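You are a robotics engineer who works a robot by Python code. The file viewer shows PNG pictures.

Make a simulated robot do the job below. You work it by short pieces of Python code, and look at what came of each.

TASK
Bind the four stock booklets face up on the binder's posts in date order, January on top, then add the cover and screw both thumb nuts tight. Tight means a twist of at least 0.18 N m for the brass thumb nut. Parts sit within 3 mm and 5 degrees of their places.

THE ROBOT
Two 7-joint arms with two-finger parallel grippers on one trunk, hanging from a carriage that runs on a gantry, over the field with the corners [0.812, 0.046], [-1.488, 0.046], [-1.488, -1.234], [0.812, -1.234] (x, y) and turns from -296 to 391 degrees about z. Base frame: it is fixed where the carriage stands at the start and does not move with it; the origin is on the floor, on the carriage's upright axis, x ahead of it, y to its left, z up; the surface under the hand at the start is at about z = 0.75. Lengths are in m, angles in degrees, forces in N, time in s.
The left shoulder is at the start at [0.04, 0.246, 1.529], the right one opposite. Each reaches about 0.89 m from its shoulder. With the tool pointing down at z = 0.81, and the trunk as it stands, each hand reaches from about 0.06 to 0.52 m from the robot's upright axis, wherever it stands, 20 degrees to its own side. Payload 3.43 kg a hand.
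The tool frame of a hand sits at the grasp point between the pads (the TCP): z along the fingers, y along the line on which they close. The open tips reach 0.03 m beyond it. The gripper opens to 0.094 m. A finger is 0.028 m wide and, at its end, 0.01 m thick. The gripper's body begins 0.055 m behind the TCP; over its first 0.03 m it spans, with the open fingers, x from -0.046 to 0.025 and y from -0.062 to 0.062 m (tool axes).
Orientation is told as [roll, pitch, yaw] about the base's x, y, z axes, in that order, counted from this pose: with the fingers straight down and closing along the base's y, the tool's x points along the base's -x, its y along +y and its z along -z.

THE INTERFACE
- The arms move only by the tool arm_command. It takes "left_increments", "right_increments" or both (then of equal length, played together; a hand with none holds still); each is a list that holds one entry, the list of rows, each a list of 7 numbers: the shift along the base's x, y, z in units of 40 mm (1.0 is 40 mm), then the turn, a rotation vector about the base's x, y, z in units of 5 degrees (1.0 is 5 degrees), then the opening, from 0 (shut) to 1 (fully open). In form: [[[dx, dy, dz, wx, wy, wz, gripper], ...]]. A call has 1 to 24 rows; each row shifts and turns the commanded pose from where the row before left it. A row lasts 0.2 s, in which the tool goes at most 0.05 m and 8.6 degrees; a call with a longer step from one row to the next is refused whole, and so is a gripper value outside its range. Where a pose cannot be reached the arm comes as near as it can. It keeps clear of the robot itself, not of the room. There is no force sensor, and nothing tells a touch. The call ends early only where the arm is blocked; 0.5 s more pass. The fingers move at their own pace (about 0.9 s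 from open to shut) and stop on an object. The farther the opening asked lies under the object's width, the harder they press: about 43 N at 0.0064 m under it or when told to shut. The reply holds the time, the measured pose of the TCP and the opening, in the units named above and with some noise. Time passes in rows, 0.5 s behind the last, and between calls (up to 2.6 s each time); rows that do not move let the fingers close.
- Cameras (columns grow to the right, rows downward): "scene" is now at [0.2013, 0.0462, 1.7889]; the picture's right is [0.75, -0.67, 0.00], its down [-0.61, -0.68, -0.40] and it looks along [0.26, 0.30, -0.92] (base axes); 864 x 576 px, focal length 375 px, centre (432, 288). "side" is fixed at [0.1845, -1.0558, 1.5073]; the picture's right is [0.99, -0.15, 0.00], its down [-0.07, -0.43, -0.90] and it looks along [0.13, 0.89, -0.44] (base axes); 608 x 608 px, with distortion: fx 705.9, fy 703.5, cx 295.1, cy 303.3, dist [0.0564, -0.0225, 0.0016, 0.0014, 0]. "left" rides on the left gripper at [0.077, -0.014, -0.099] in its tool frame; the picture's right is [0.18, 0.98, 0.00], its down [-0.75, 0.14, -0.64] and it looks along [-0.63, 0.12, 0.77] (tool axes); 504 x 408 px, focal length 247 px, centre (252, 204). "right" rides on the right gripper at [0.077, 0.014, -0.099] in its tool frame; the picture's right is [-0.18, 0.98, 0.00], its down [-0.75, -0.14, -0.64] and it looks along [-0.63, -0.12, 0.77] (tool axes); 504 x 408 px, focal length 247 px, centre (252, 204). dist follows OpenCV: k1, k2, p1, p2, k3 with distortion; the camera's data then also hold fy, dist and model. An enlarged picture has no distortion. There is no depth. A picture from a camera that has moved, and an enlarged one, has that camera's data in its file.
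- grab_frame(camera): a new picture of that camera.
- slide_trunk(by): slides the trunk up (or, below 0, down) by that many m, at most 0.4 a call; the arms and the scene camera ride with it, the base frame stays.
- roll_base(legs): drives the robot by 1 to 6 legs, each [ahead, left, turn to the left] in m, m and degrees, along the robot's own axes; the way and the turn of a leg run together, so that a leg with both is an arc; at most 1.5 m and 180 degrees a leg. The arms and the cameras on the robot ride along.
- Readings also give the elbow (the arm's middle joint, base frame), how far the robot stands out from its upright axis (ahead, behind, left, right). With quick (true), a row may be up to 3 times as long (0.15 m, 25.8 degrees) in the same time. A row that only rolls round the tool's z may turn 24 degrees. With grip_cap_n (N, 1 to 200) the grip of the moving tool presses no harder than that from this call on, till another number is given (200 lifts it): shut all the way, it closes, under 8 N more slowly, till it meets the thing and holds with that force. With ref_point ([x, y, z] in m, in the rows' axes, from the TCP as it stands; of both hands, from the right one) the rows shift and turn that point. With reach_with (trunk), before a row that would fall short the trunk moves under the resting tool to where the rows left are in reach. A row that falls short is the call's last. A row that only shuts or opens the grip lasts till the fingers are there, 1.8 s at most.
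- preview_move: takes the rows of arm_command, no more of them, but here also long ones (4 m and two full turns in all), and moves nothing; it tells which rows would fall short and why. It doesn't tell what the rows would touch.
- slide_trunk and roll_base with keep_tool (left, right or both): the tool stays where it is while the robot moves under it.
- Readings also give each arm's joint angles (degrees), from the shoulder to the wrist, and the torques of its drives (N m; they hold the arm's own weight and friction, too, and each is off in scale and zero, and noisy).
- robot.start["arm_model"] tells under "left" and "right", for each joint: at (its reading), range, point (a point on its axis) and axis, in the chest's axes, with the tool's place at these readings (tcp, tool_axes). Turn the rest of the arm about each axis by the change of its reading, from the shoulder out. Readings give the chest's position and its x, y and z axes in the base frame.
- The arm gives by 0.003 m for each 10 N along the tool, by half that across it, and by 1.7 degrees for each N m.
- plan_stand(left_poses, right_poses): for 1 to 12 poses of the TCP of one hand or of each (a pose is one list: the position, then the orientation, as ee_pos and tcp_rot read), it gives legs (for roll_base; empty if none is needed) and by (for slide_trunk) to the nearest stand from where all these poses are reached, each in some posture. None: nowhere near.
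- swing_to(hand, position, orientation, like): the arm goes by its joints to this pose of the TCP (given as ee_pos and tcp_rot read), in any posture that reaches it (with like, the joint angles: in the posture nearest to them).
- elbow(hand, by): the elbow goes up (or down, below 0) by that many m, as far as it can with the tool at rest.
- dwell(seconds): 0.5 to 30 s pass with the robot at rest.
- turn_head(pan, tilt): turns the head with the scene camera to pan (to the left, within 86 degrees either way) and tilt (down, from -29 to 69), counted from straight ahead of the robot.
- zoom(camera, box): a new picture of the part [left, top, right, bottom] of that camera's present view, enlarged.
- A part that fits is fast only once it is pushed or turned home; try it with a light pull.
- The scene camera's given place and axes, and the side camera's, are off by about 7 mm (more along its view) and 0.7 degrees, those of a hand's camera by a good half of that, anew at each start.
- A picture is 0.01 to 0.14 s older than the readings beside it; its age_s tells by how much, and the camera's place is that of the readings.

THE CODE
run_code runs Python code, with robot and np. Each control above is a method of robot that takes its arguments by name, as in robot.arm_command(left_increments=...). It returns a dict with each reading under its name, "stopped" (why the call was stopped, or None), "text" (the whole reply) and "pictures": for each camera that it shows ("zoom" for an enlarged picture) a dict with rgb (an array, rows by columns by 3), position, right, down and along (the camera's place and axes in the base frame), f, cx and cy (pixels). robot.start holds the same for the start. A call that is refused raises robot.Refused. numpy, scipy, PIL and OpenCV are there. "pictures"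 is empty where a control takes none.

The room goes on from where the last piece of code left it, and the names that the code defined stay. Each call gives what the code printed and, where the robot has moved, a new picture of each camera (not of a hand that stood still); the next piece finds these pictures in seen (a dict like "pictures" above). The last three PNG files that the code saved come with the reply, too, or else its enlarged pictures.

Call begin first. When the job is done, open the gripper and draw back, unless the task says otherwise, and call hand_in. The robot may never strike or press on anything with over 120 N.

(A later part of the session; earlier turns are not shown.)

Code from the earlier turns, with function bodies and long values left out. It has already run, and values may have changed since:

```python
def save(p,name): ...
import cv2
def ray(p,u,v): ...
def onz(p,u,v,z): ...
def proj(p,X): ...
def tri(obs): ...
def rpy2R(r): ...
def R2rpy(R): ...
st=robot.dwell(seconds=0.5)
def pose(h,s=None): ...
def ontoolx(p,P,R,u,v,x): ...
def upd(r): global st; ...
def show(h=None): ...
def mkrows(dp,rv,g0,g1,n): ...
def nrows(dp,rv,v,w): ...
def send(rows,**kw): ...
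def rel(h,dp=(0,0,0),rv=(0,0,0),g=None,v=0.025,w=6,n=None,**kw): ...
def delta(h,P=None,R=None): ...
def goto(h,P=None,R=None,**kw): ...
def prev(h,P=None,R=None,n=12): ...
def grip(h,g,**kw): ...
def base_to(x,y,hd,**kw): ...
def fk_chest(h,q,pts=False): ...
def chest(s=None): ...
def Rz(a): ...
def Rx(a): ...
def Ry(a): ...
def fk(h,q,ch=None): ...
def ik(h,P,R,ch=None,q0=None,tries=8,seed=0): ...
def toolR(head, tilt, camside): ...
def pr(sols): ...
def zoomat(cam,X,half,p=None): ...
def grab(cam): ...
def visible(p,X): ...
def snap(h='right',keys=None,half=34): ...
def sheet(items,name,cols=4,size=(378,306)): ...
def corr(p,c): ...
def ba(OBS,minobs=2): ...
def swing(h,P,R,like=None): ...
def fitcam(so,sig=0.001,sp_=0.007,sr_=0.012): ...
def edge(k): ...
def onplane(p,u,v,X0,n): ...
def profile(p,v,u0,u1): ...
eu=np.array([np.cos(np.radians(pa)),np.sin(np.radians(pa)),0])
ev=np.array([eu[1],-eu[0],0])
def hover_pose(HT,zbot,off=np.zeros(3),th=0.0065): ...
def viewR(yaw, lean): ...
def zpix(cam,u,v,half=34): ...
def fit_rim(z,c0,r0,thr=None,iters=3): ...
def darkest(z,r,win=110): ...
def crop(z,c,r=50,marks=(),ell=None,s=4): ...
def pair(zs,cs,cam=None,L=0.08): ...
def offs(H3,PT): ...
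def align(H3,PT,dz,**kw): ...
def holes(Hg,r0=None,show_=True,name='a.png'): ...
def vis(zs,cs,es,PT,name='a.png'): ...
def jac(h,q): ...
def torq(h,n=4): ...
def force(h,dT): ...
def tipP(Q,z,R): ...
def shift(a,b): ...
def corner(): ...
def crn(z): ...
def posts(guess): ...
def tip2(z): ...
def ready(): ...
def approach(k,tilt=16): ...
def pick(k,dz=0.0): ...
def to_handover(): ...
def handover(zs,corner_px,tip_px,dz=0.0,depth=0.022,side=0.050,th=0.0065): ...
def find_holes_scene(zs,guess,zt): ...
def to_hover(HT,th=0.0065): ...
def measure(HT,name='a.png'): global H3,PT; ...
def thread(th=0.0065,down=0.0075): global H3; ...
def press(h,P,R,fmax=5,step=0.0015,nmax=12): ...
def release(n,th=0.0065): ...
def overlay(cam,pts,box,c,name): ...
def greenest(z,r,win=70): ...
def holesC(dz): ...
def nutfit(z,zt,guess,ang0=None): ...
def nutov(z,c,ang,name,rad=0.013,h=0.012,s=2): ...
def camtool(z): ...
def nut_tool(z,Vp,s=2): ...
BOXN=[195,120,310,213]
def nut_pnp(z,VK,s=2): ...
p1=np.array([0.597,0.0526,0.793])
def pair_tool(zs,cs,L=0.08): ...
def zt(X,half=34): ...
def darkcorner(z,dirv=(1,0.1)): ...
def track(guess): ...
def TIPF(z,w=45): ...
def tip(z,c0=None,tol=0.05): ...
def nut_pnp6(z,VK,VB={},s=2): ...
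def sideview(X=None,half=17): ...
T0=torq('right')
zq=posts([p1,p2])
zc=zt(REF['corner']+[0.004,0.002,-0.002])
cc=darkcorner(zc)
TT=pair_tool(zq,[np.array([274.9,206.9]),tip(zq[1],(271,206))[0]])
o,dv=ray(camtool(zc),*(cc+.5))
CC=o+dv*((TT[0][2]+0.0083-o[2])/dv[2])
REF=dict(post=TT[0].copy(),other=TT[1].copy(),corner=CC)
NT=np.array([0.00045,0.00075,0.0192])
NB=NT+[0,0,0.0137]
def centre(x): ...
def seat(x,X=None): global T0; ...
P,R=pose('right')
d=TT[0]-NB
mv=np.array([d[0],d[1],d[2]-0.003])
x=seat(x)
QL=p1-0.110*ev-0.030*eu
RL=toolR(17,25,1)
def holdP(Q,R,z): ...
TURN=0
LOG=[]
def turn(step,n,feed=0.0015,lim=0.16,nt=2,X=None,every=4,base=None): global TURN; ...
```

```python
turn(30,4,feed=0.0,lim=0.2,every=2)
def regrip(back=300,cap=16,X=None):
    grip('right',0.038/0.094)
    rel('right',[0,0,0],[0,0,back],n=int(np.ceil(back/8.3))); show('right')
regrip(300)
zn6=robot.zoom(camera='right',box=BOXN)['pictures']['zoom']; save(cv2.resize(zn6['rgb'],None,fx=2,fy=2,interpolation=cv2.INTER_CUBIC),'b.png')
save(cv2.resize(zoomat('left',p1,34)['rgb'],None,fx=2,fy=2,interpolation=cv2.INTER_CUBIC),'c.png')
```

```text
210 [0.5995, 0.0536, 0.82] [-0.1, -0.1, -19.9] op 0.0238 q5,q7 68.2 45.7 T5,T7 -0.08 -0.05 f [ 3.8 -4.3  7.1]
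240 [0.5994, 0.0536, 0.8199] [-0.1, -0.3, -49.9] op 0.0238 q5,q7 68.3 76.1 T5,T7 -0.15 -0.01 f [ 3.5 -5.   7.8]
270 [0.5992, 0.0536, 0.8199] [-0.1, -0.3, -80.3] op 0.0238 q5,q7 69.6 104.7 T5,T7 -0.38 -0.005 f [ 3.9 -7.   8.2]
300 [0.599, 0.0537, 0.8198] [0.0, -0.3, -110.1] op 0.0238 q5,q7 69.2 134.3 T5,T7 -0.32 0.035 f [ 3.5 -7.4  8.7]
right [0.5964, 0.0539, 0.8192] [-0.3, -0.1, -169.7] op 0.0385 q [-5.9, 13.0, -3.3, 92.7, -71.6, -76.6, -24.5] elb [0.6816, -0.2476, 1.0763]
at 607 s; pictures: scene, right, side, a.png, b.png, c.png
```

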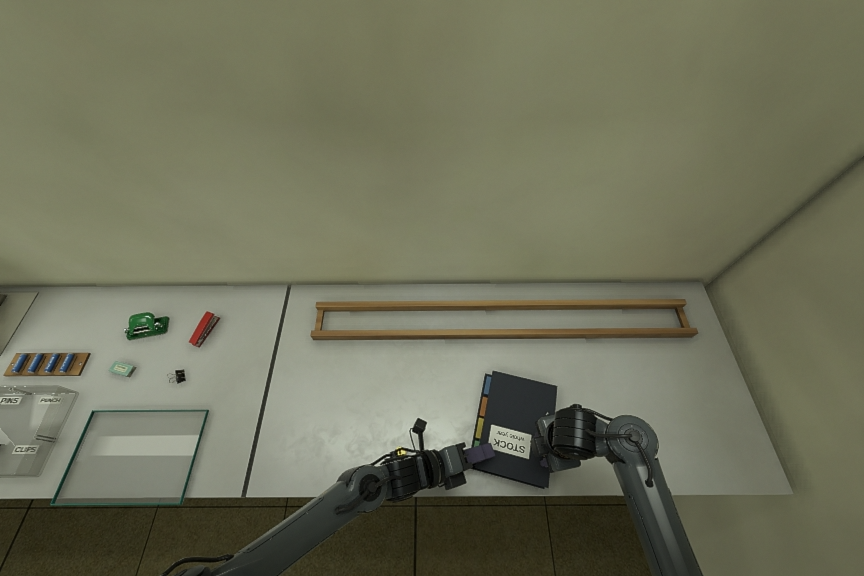

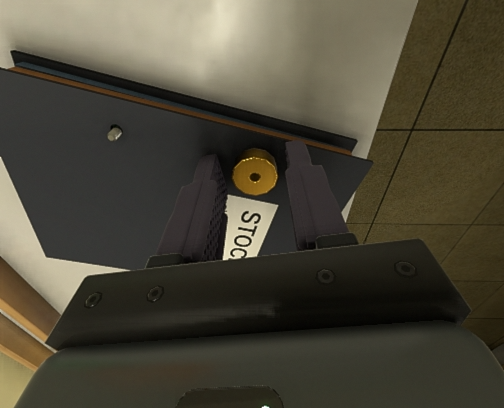

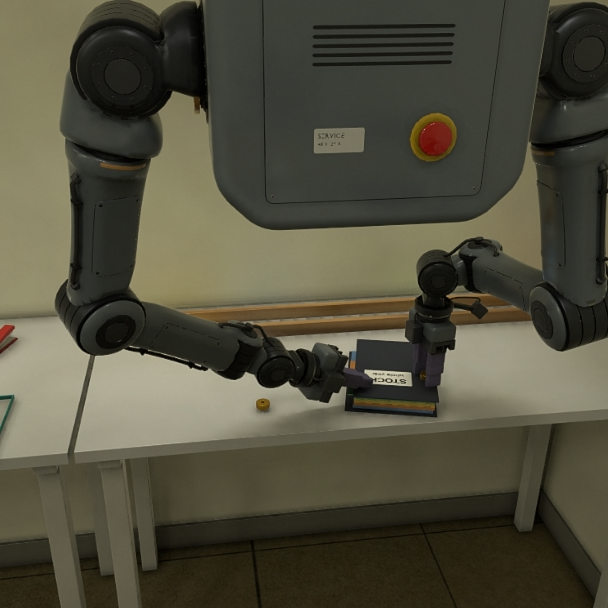

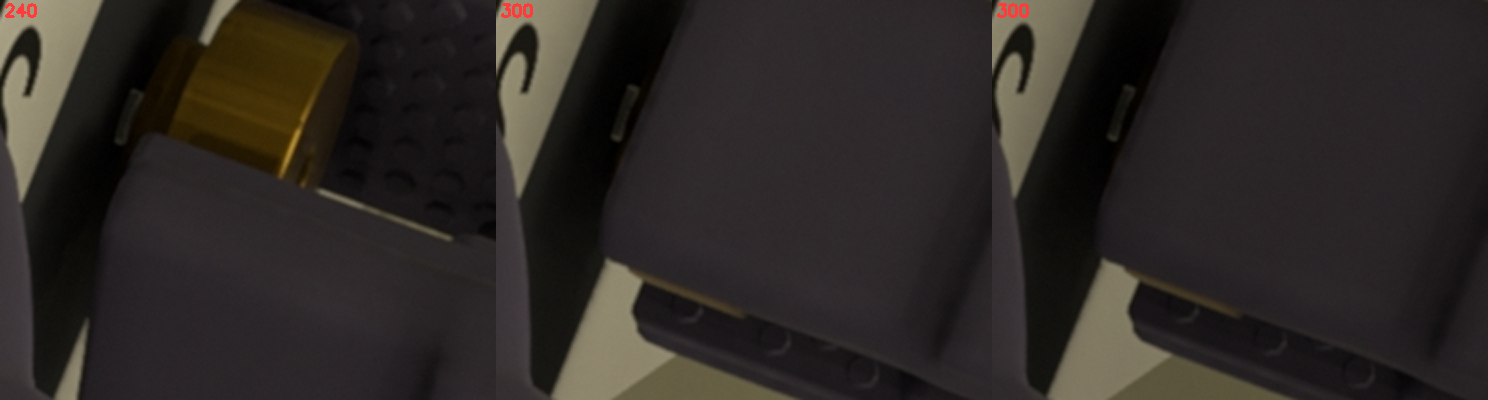

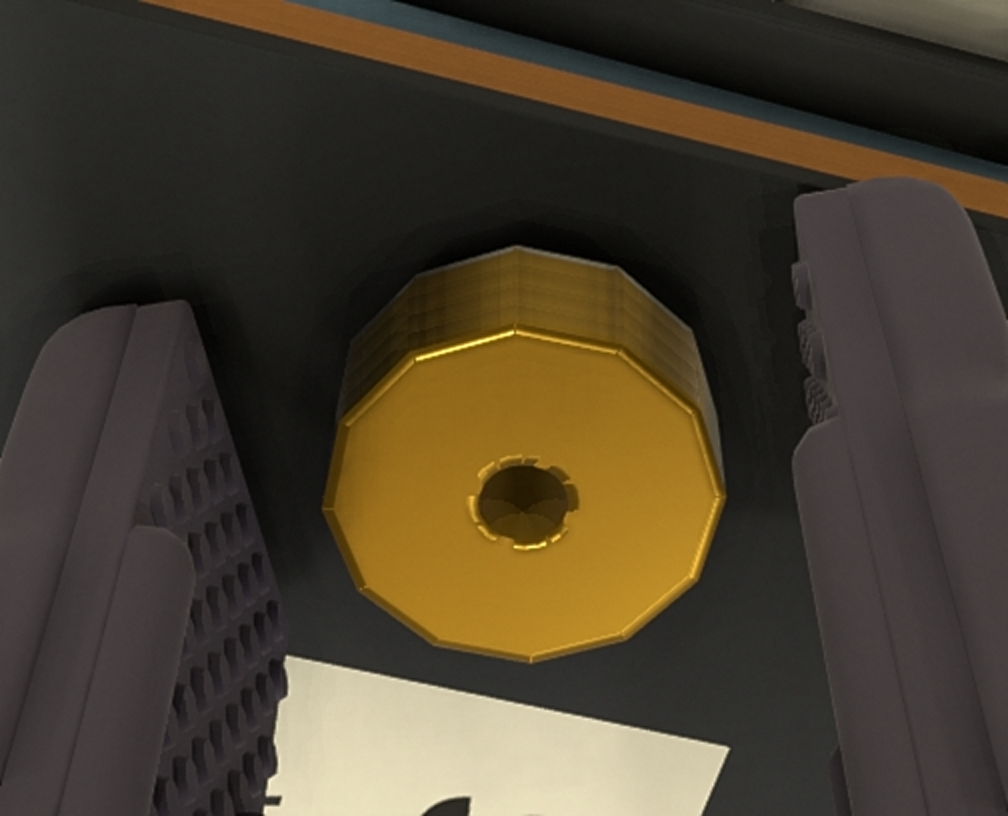

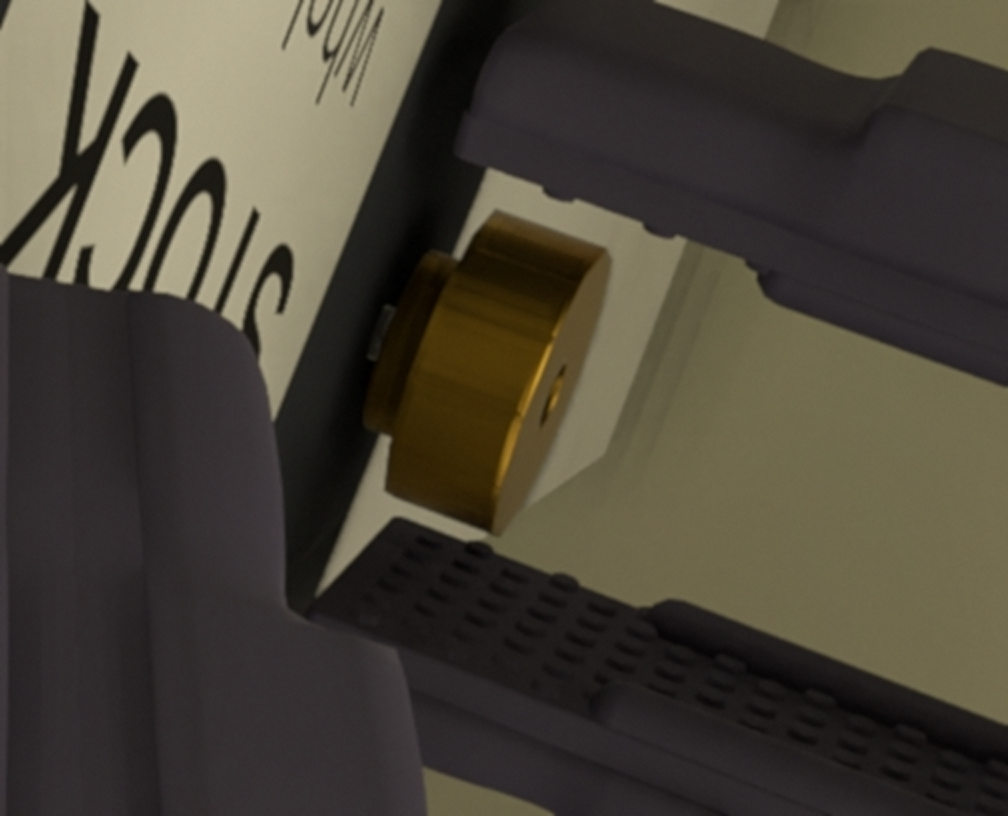

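```python
rel('right',[0,0,0.0005],n=1); T0=torq('right',3)
grip('right',0.029/0.094); grip('right',0.0,grip_cap_n=16); rel('right',n=3); show('right')
turn(20,15,feed=0.001,lim=0.14,every=3)
```

```text
right [0.597, 0.0538, 0.8195] [-0.4, -0.1, -169.8] op 0.0251 q [-5.9, 12.9, -3.0, 92.9, -71.9, -76.7, -24.3] elb [0.6818, -0.2463, 1.0738]
320 [0.5961, 0.0529, 0.8197] [-0.4, -0.1, 170.3] op 0.0251 q5,q7 -65.1 -14.9 T5,T7 -0.12 -0.005 f [ 0.5  4.  -6.2]
340 [0.5962, 0.0532, 0.8197] [-0.4, -0.2, 150.2] op 0.0251 q5,q7 -56.1 -5.6 T5,T7 -0.1 -0.02 f [ 1.6  3.1 -1.8]
360 [0.5964, 0.0533, 0.8197] [-0.4, -0.4, 130.2] op 0.0251 q5,q7 -46.3 4.2 T5,T7 -0.06 0.005 f [ 1.8  5.4 -2.7]
380 [0.5984, 0.0549, 0.8187] [-0.3, -0.4, 110.1] op 0.0251 q5,q7 -36.4 14.5 T5,T7 0.02 0.01 f [ 2.6  6.3 -5.5]
400 [0.5986, 0.0549, 0.8186] [-0.3, -0.4, 90.1] op 0.0251 q5,q7 -26.2 25.4 T5,T7 -0.24 -0.055 f [ 5.5  4.5 -5.6]
420 [0.5989, 0.0548, 0.8186] [-0.3, -0.4, 70.4] op 0.0251 q5,q7 -16.2 36.3 T5,T7 -0.0 -0.005 f [ 5.9  1.1 -3. ]
440 [0.599, 0.0543, 0.8197] [-0.2, -0.2, 50.0] op 0.0251 q5,q7 -6.0 47.5 T5,T7 -0.22 -0.03 f [ 7.6  2.  -2. ]
460 [0.5989, 0.0541, 0.8197] [-0.3, -0.4, 30.2] op 0.0248 q5,q7 4.3 59.1 T5,T7 -0.3 -0.04 f [ 8.6 -0.7  1.3]
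480 [0.5988, 0.054, 0.8196] [-0.4, -0.5, 10.0] op 0.0248 q5,q7 14.6 70.7 T5,T7 -0.29 -0.015 f [ 9.2  0.2 -0.5]
500 [0.5987, 0.0539, 0.8196] [-0.5, -0.4, -9.9] op 0.0248 q5,q7 24.7 81.6 T5,T7 -0.06 0.02 f [ 7.2 -3.4  1.5]
520 [0.5973, 0.053, 0.8192] [0.1, -0.4, -30.0] op 0.0247 q5,q7 34.8 92.3 T5,T7 -0.08 0.005 f [ 7.9 -1.8  1.6]
540 [0.5972, 0.0531, 0.8193] [-0.3, -0.3, -49.8] op 0.0247 q5,q7 44.7 102.3 T5,T7 -0.15 -0.005 f [ 8.  -1.9 -1. ]
560 [0.597, 0.0531, 0.8192] [-0.1, -0.5, -69.7] op 0.0247 q5,q7 51.2 116.0 T5,T7 -0.16 -0.015 f [ 8.  -3.4  2.9]
580 [0.5969, 0.053, 0.8192] [0.0, -0.2, -89.9] op 0.0247 q5,q7 61.1 124.9 T5,T7 -0.11 -0.05 f [ 5.7 -4.8  3.6]
600 [0.5969, 0.0531, 0.8192] [-0.1, -0.4, -109.8] op 0.0247 q5,q7 68.2 134.9 T5,T7 -0.11 0.03 f [ 8.  -6.1  4.7]
at 637 s; pictures: scene, right, side, a.png
```

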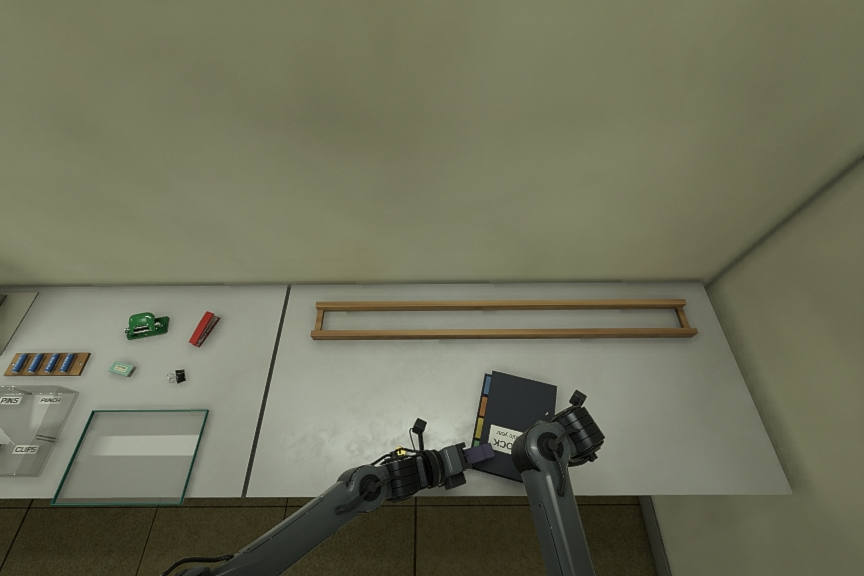

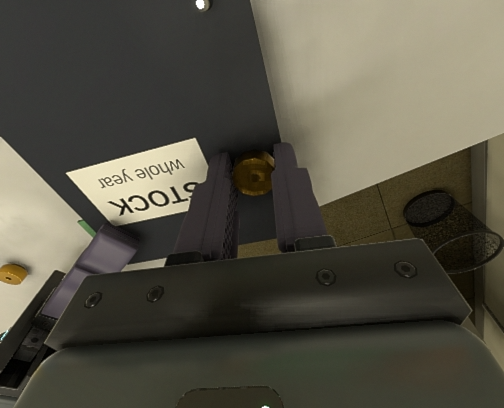

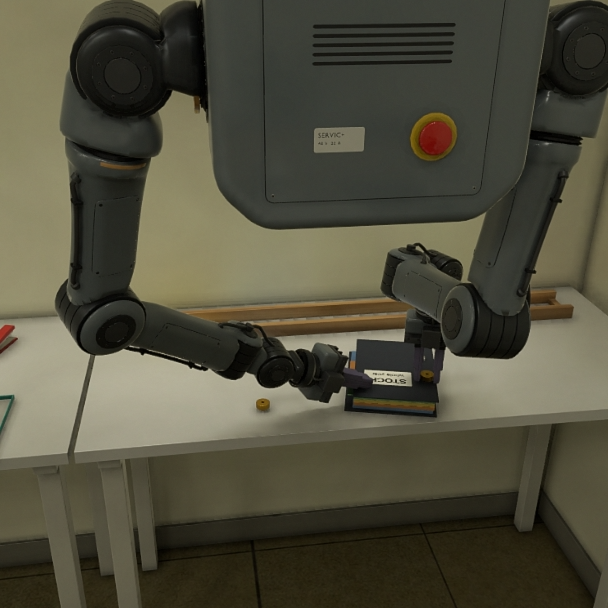

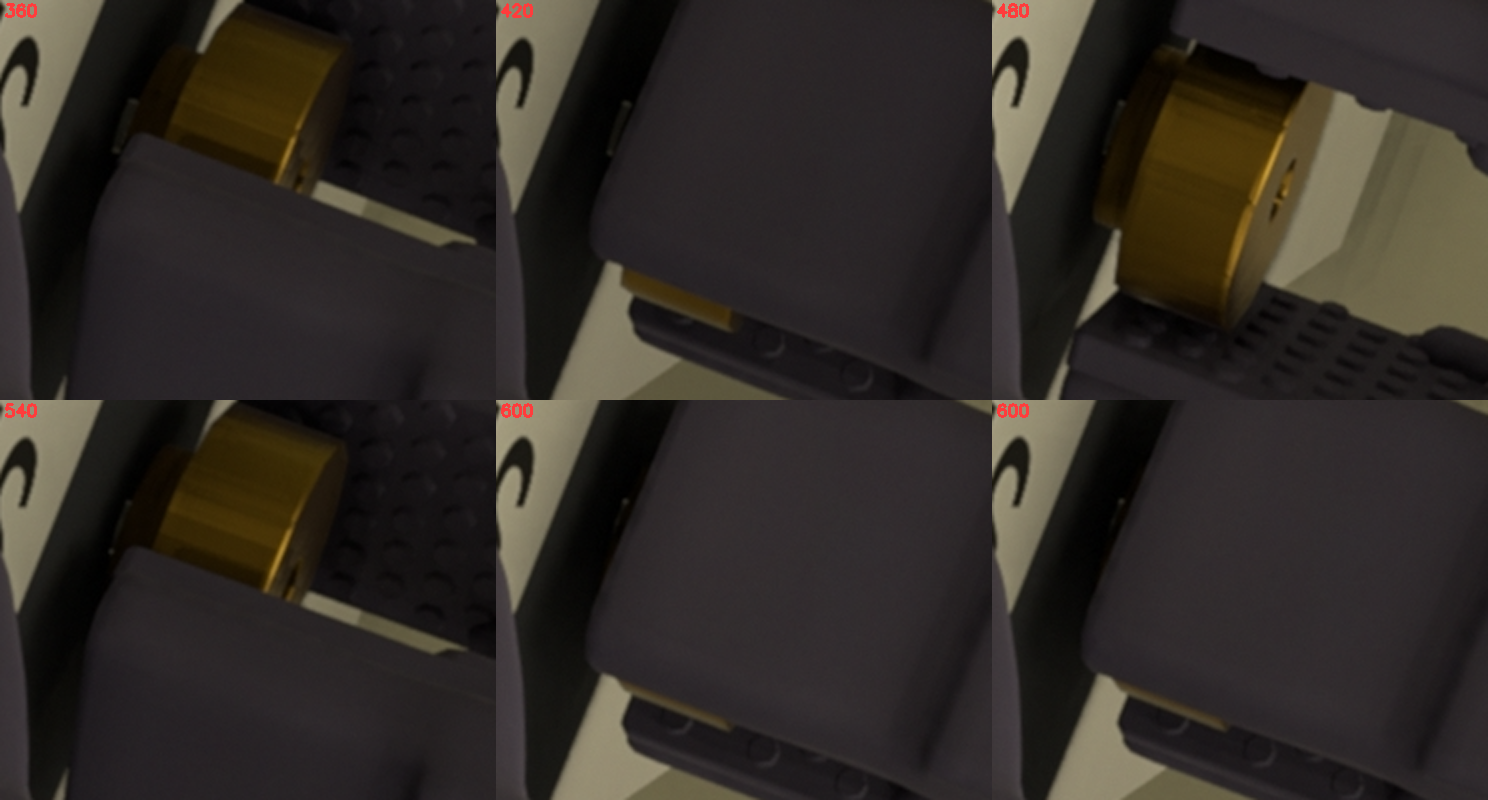

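```python
def nutangle():
    z=robot.zoom(camera='right',box=BOXN)['pictures']['zoom']; return z
regrip(240+180-60*0 if False else 240)
za=nutangle()
grip('right',0.029/0.094); grip('right',0.0,grip_cap_n=16); rel('right',n=3); show('right'); T0=torq('right',3)
zb=nutangle()
turn(15,16,feed=0.001,lim=0.14,every=4)
sheet([('open',za),('shut',zb),('end',nutangle())],'b.png',cols=3,size=(504,408))
```

```text
right [0.5967, 0.0541, 0.8198] [-0.3, -0.3, 130.4] op 0.0377 q [-12.1, 4.4, 3.1, 97.4, -45.3, -83.0, 2.7] elb [0.637, -0.287, 1.074]
right [0.5965, 0.0543, 0.8196] [-0.2, -0.2, 130.1] op 0.0237 q [-12.1, 4.4, 2.9, 97.4, -45.1, -83.0, 2.9] elb [0.635, -0.2849, 1.0737]
615 [0.5967, 0.0545, 0.8195] [-0.2, -0.4, 114.8] op 0.0238 q5,q7 -37.6 10.6 T5,T7 -0.1 -0.08 f [0.3 4.2 1. ]
630 [0.5969, 0.0545, 0.8195] [-0.2, -0.3, 100.4] op 0.0238 q5,q7 -30.1 18.5 T5,T7 -0.04 -0.045 f [ 0.4  2.7 -0.1]
645 [0.5971, 0.0545, 0.8194] [-0.2, -0.5, 85.1] op 0.0238 q5,q7 -22.3 26.9 T5,T7 0.26 -0.005 f [1.4 0.9 3.1]
660 [0.5981, 0.0547, 0.8194] [-0.2, -0.6, 70.2] op 0.0238 q5,q7 -14.8 35.2 T5,T7 0.14 0.07 f [1.4 2.5 3.4]
675 [0.5982, 0.0546, 0.8194] [-0.3, -0.5, 55.0] op 0.0238 q5,q7 -6.9 43.9 T5,T7 -0.06 0.04 f [3.6 3.  0.1]
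690 [0.5983, 0.0544, 0.8193] [-0.2, -0.7, 40.0] op 0.0238 q5,q7 0.7 52.4 T5,T7 -0.02 -0.025 f [ 3.6  2.9 -0.2]
705 [0.5984, 0.0543, 0.8193] [-0.1, -0.5, 25.2] op 0.0238 q5,q7 8.2 60.7 T5,T7 -0.13 -0.015 f [ 4.7  3.1 -0.8]
720 [0.5981, 0.0544, 0.8198] [-0.1, -0.5, 10.2] op 0.0238 q5,q7 15.7 69.2 T5,T7 -0.08 0.025 f [5.3 2.5 1.2]
735 [0.5982, 0.0543, 0.8197] [-0.2, -0.3, -4.9] op 0.0238 q5,q7 23.2 77.3 T5,T7 -0.13 0.005 f [ 4.3 -0.2  0.7]
750 [0.5981, 0.0542, 0.8197] [-0.1, -0.4, -19.8] op 0.0238 q5,q7 30.9 85.6 T5,T7 -0.18 -0.025 f [ 6.2 -1.5  2.3]
765 [0.5979, 0.0541, 0.8197] [-0.2, -0.6, -34.7] op 0.0238 q5,q7 33.8 98.0 T5,T7 -0.18 0.005 f [ 5.2 -2.8  2. ]
780 [0.5978, 0.0541, 0.8196] [-0.1, -0.6, -49.8] op 0.0238 q5,q7 41.4 105.7 T5,T7 -0.2 0.015 f [ 5.7 -4.7  4.5]
795 [0.5983, 0.0546, 0.8197] [-0.1, -0.5, -64.7] op 0.0238 q5,q7 49.2 113.2 T5,T7 -0.14 -0.025 f [ 5.4 -5.4  5.1]
810 [0.5982, 0.0546, 0.8197] [-0.1, -0.5, -79.9] op 0.0238 q5,q7 56.7 120.0 T5,T7 -0.34 0.0 f [ 6.3 -6.   5.1]
825 [0.598, 0.0547, 0.8196] [0.0, -0.5, -94.5] op 0.0238 q5,q7 62.5 128.3 T5,T7 -0.22 0.03 f [ 4.4 -6.1  5.6]
840 [0.5979, 0.0546, 0.8196] [0.1, -0.3, -109.6] op 0.0238 q5,q7 68.9 134.2 T5,T7 0.02 -0.01 f [ 4.3 -4.6  4.5]
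at 670 s; pictures: scene, side, a.png, b.png
```

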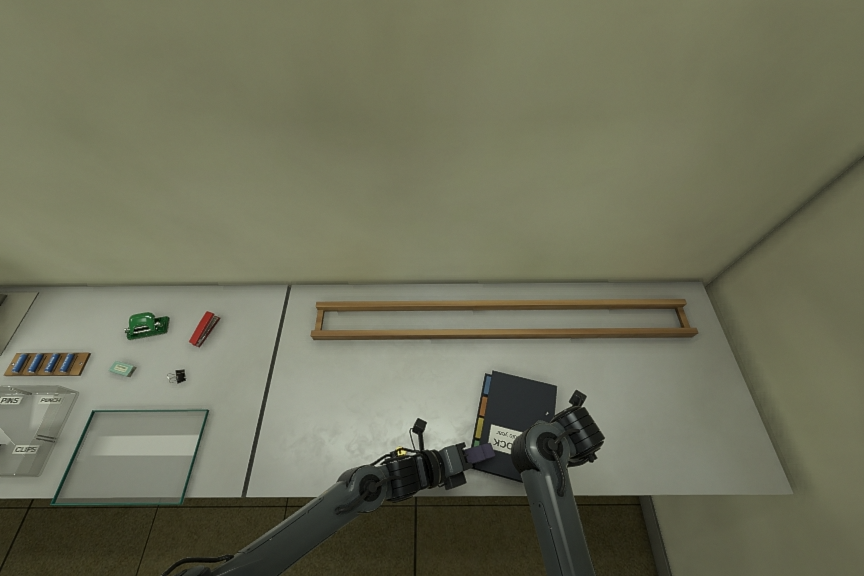

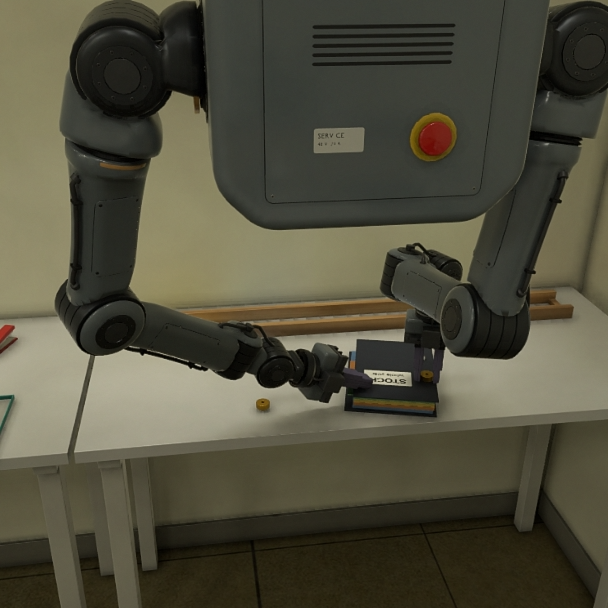

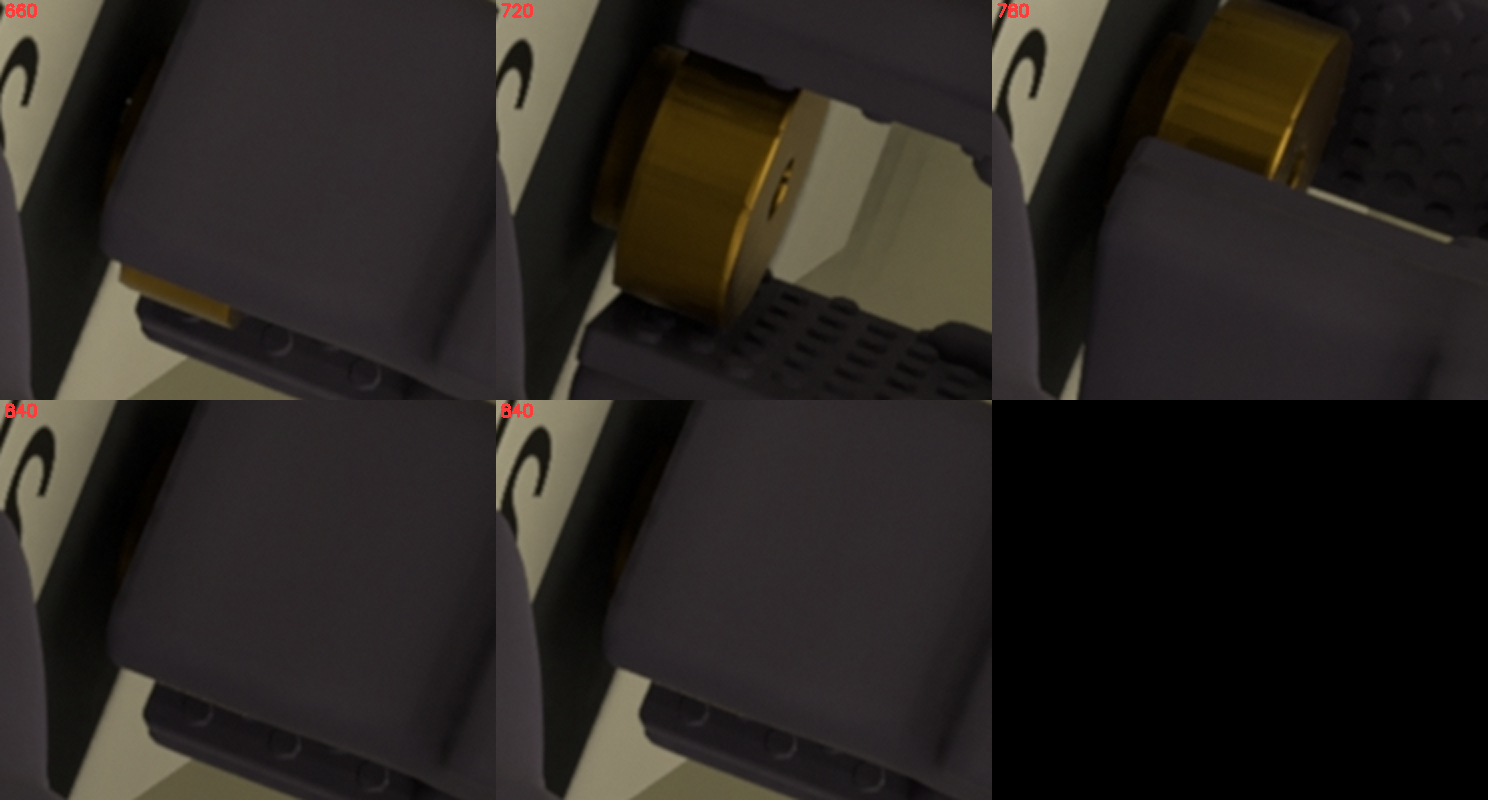

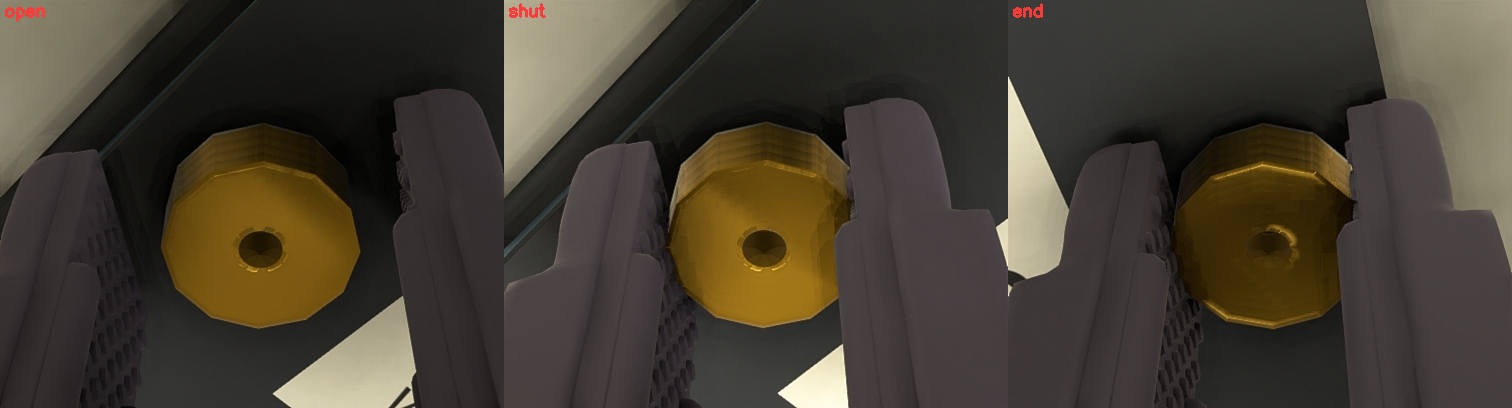

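```python
regrip(360)
za=nutangle(); sv=sideview()
grip('right',0.029/0.094); grip('right',0.0,grip_cap_n=16); rel('right',n=3); show('right'); T0=torq('right',3)
zb=nutangle()
turn(10,34,feed=0.0008,lim=0.13,every=8)
sheet([('open',za),('shut',zb),('end',nutangle())],'b.png',cols=3,size=(504,408))
```

```text
right [0.5966, 0.0542, 0.8197] [-0.1, 0.0, -109.8] op 0.0377 q [2.0, 26.7, -21.5, 91.8, -76.1, -63.4, -62.8] elb [0.7489, -0.2036, 1.0998]
right [0.5964, 0.054, 0.8202] [0.1, -0.2, -109.7] op 0.0235 q [1.9, 25.8, -20.5, 91.4, -77.3, -64.4, -62.7] elb [0.7451, -0.2036, 1.0983]
850 [0.5964, 0.054, 0.8202] [0.0, -0.3, -119.8] op 0.0235 q5,q7 -77.5 -54.8 T5,T7 0.22 -0.005 f [-3.8 -1.6  0.4]
860 [0.5965, 0.0541, 0.8202] [0.0, -0.3, -129.8] op 0.0235 q5,q7 -77.7 -47.1 T5,T7 0.26 0.02 f [-4.6 -2.1  2.8]
870 [0.5965, 0.0541, 0.8202] [0.0, -0.3, -139.9] op 0.0235 q5,q7 -77.0 -41.3 T5,T7 0.2 -0.025 f [-1.9 -1.1  1.6]
880 [0.5964, 0.0542, 0.8202] [0.1, -0.3, -150.0] op 0.0235 q5,q7 -76.3 -34.5 T5,T7 0.22 -0.08 f [ 1.1 -0.3  0.2]
890 [0.5964, 0.0541, 0.8202] [0.0, -0.2, -159.9] op 0.0235 q5,q7 -75.0 -28.4 T5,T7 -0.23 0.01 f [-0.5  4.4 -5.7]
900 [0.5964, 0.0542, 0.8201] [0.0, -0.2, -170.0] op 0.0235 q5,q7 -73.1 -23.0 T5,T7 0.46 0.015 f [-0.2 -0.2  3.2]
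910 [0.5964, 0.0543, 0.8201] [0.1, -0.2, -179.9] op 0.0235 q5,q7 -69.9 -19.1 T5,T7 0.31 0.025 f [ 0.1  1.7 -1.7]
920 [0.5964, 0.0543, 0.82] [0.0, -0.4, 170.0] op 0.0235 q5,q7 -66.1 -14.5 T5,T7 0.33 0.005 f [0.7 2.5 1.9]
930 [0.5965, 0.0544, 0.82] [0.0, -0.2, 160.2] op 0.0235 q5,q7 -61.8 -10.1 T5,T7 0.14 -0.01 f [ 1.4  5.4 -1.4]
940 [0.5964, 0.0544, 0.82] [0.0, -0.3, 150.0] op 0.0235 q5,q7 -57.0 -5.2 T5,T7 -0.17 -0.03 f [ 4.9  7.6 -5.9]
950 [0.5965, 0.0544, 0.82] [0.0, -0.2, 140.1] op 0.0235 q5,q7 -52.4 -0.6 T5,T7 0.04 -0.025 f [ 3.1  7.1 -5.3]
960 [0.5965, 0.0544, 0.82] [0.0, -0.1, 129.9] op 0.0235 q5,q7 -47.2 4.5 T5,T7 0.16 0.075 f [ 5.   5.  -1.4]
970 [0.5964, 0.0544, 0.82] [0.0, -0.1, 119.9] op 0.0235 q5,q7 -42.1 9.7 T5,T7 -0.14 -0.045 f [ 6.3  7.5 -5. ]
980 [0.5965, 0.0544, 0.8199] [0.0, -0.2, 110.2] op 0.0235 q5,q7 -37.2 14.8 T5,T7 0.1 -0.025 f [ 5.   4.8 -1.5]
990 [0.5965, 0.0544, 0.8199] [0.1, -0.3, 99.9] op 0.0235 q5,q7 -32.1 20.2 T5,T7 0.11 0.01 f [ 5.2  6.8 -4.4]
1000 [0.5966, 0.0543, 0.8199] [0.0, -0.5, 90.0] op 0.0235 q5,q7 -26.9 25.8 T5,T7 0.03 -0.015 f [ 5.2  8.4 -5.1]
1010 [0.5965, 0.0542, 0.8199] [0.0, -0.3, 80.0] op 0.0235 q5,q7 -21.8 31.4 T5,T7 -0.07 0.035 f [ 6.6  8.7 -5. ]
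1020 [0.5966, 0.0541, 0.8199] [-0.1, -0.4, 70.1] op 0.0235 q5,q7 -16.7 36.9 T5,T7 0.08 -0.05 f [ 4.9  7.1 -5.6]
1030 [0.5965, 0.0541, 0.8198] [-0.1, -0.4, 59.9] op 0.0235 q5,q7 -11.5 42.7 T5,T7 -0.15 0.005 f [ 8.1  6.  -3.7]
1040 [0.5965, 0.0541, 0.8198] [-0.1, -0.5, 50.2] op 0.0235 q5,q7 -6.5 48.3 T5,T7 -0.04 0.055 f [ 8.9  4.2 -3.6]
1050 [0.5964, 0.0541, 0.8198] [-0.2, -0.6, 40.1] op 0.0235 q5,q7 -1.2 54.2 T5,T7 -0.36 0.02 f [10.4  2.9 -2.2]
1060 [0.5964, 0.0542, 0.8198] [-0.2, -0.5, 30.2] op 0.0235 q5,q7 3.8 59.8 T5,T7 -0.24 -0.045 f [ 9.  1. -0.]
1070 [0.5965, 0.0543, 0.8197] [-0.3, -0.2, 20.2] op 0.0235 q5,q7 8.6 65.1 T5,T7 -0.28 -0.095 f [ 9.   0.8 -0.8]
1080 [0.5965, 0.0542, 0.8197] [-0.3, -0.2, 10.0] op 0.0235 q5,q7 13.8 70.7 T5,T7 0.08 -0.025 f [ 6.4  1.6 -0.8]
1090 [0.5966, 0.0543, 0.8197] [-0.3, -0.2, -0.1] op 0.0235 q5,q7 18.8 76.2 T5,T7 0.0 -0.03 f [ 6.5  0.3 -0. ]
1100 [0.5966, 0.0543, 0.8197] [-0.3, -0.2, -9.9] op 0.0235 q5,q7 23.8 81.7 T5,T7 0.17 -0.025 f [6.9 0.  0.5]
1110 [0.5972, 0.0542, 0.8189] [-0.3, -0.2, -19.6] op 0.0235 q5,q7 28.7 87.0 T5,T7 0.04 0.0 f [ 6.8 -0.1  0.2]
1120 [0.5972, 0.0542, 0.8189] [-0.4, -0.2, -29.7] op 0.0235 q5,q7 33.8 92.3 T5,T7 0.1 -0.005 f [ 7.2  0.  -1.6]
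1130 [0.5972, 0.0542, 0.8189] [-0.2, -0.3, -39.7] op 0.0235 q5,q7 38.9 97.6 T5,T7 0.08 -0.05 f [ 7.5  0.1 -5.2]
1140 [0.5972, 0.0541, 0.8189] [-0.2, -0.2, -49.7] op 0.0235 q5,q7 43.9 102.7 T5,T7 0.04 -0.005 f [ 7.8 -0.6 -4.8]
1150 [0.5972, 0.0541, 0.8189] [-0.2, -0.1, -59.9] op 0.0235 q5,q7 44.9 111.8 T5,T7 0.1 0.01 f [ 8.  -0.9 -4.2]
1160 [0.5972, 0.0541, 0.8189] [-0.2, -0.2, -70.0] op 0.0235 q5,q7 50.0 116.7 T5,T7 0.01 -0.075 f [ 8.2 -1.2 -4.3]
1170 [0.5971, 0.054, 0.8189] [-0.1, -0.1, -80.0] op 0.0235 q5,q7 55.0 121.5 T5,T7 0.07 -0.015 f [ 8.5 -1.7 -3.8]
1180 [0.5971, 0.054, 0.8188] [-0.2, -0.3, -90.1] op 0.0235 q5,q7 59.8 126.0 T5,T7 0.01 -0.065 f [ 8.2 -1.7 -3.8]
at 728 s; pictures: scene, right, side, a.png, b.png
```

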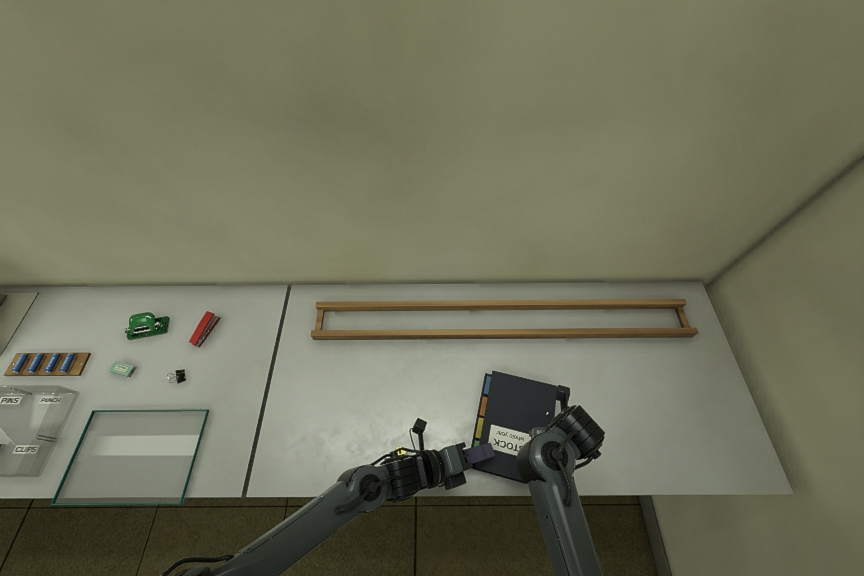

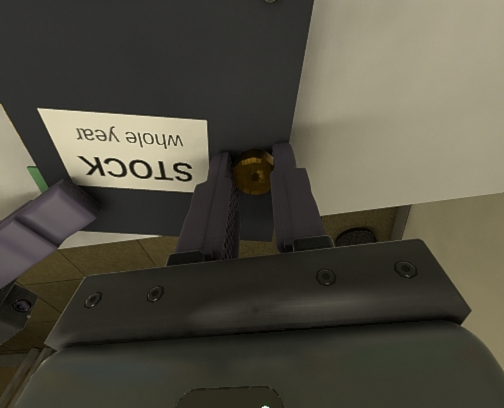

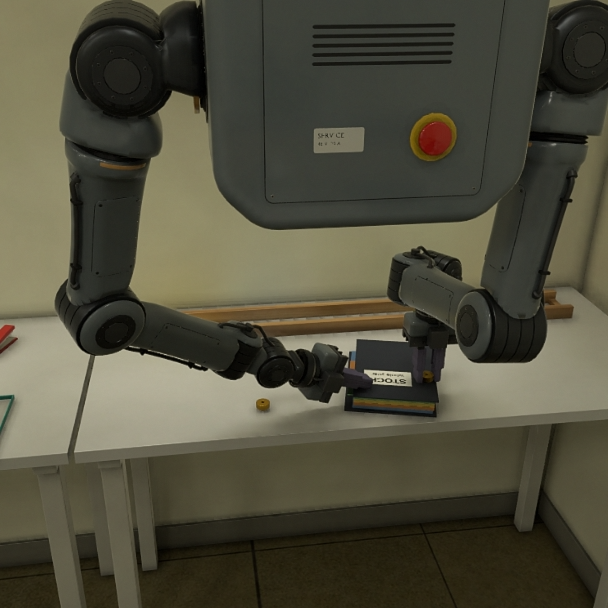

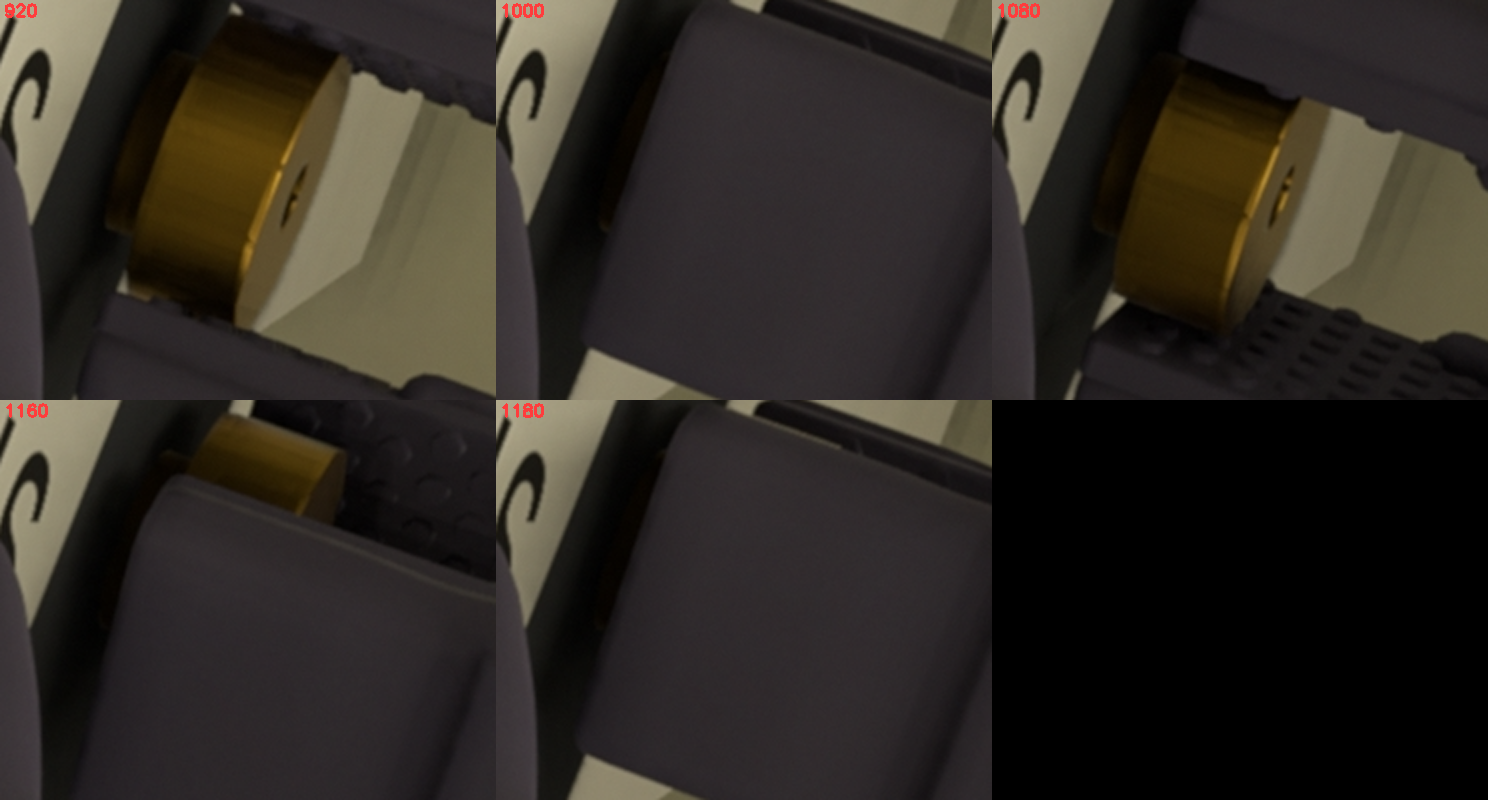

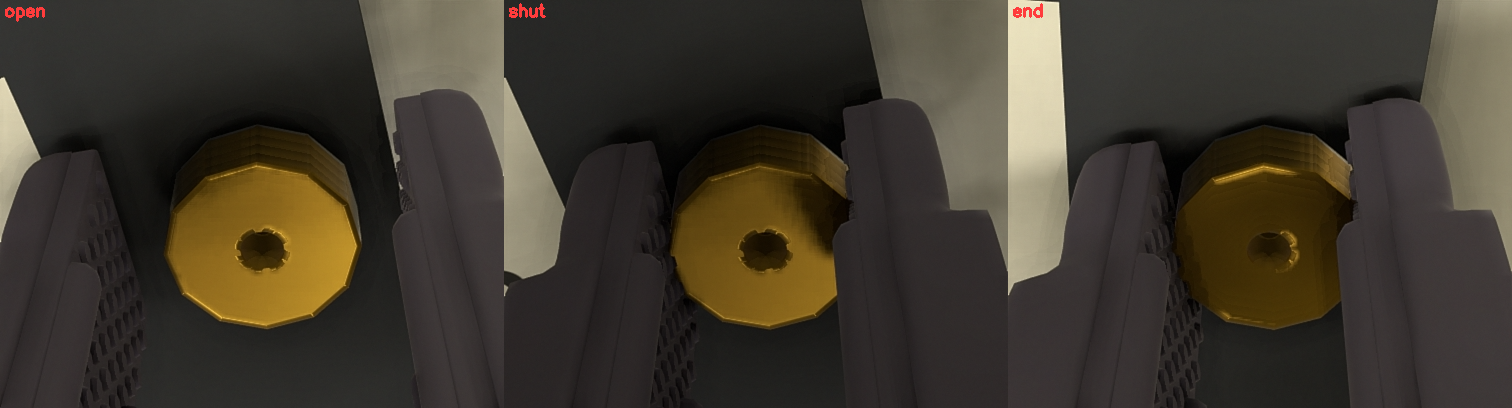

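```python
regrip(280)
x=track(x[:3]+[0,0,-0.002]); print('post in tool',(REF['post']+x[:3])*1000)
zn7=robot.zoom(camera='right',box=BOXN)['pictures']['zoom']; save(cv2.resize(zn7['rgb'],None,fx=2,fy=2,interpolation=cv2.INTER_CUBIC),'b.png')
save(cv2.resize(zoomat('left',p1,34)['rgb'],None,fx=2,fy=2,interpolation=cv2.INTER_CUBIC),'c.png')
```

```text
right [0.597, 0.0523, 0.8191] [-0.3, -0.2, -169.6] op 0.0379 q [-6.0, 13.0, -3.1, 92.8, -72.4, -76.4, -24.0] elb [0.6866, -0.2473, 1.0768]
post in tool [ 1.033  -0.6526 25.8281]
at 737 s; pictures: scene, right, side, a.png, b.png, c.png
```

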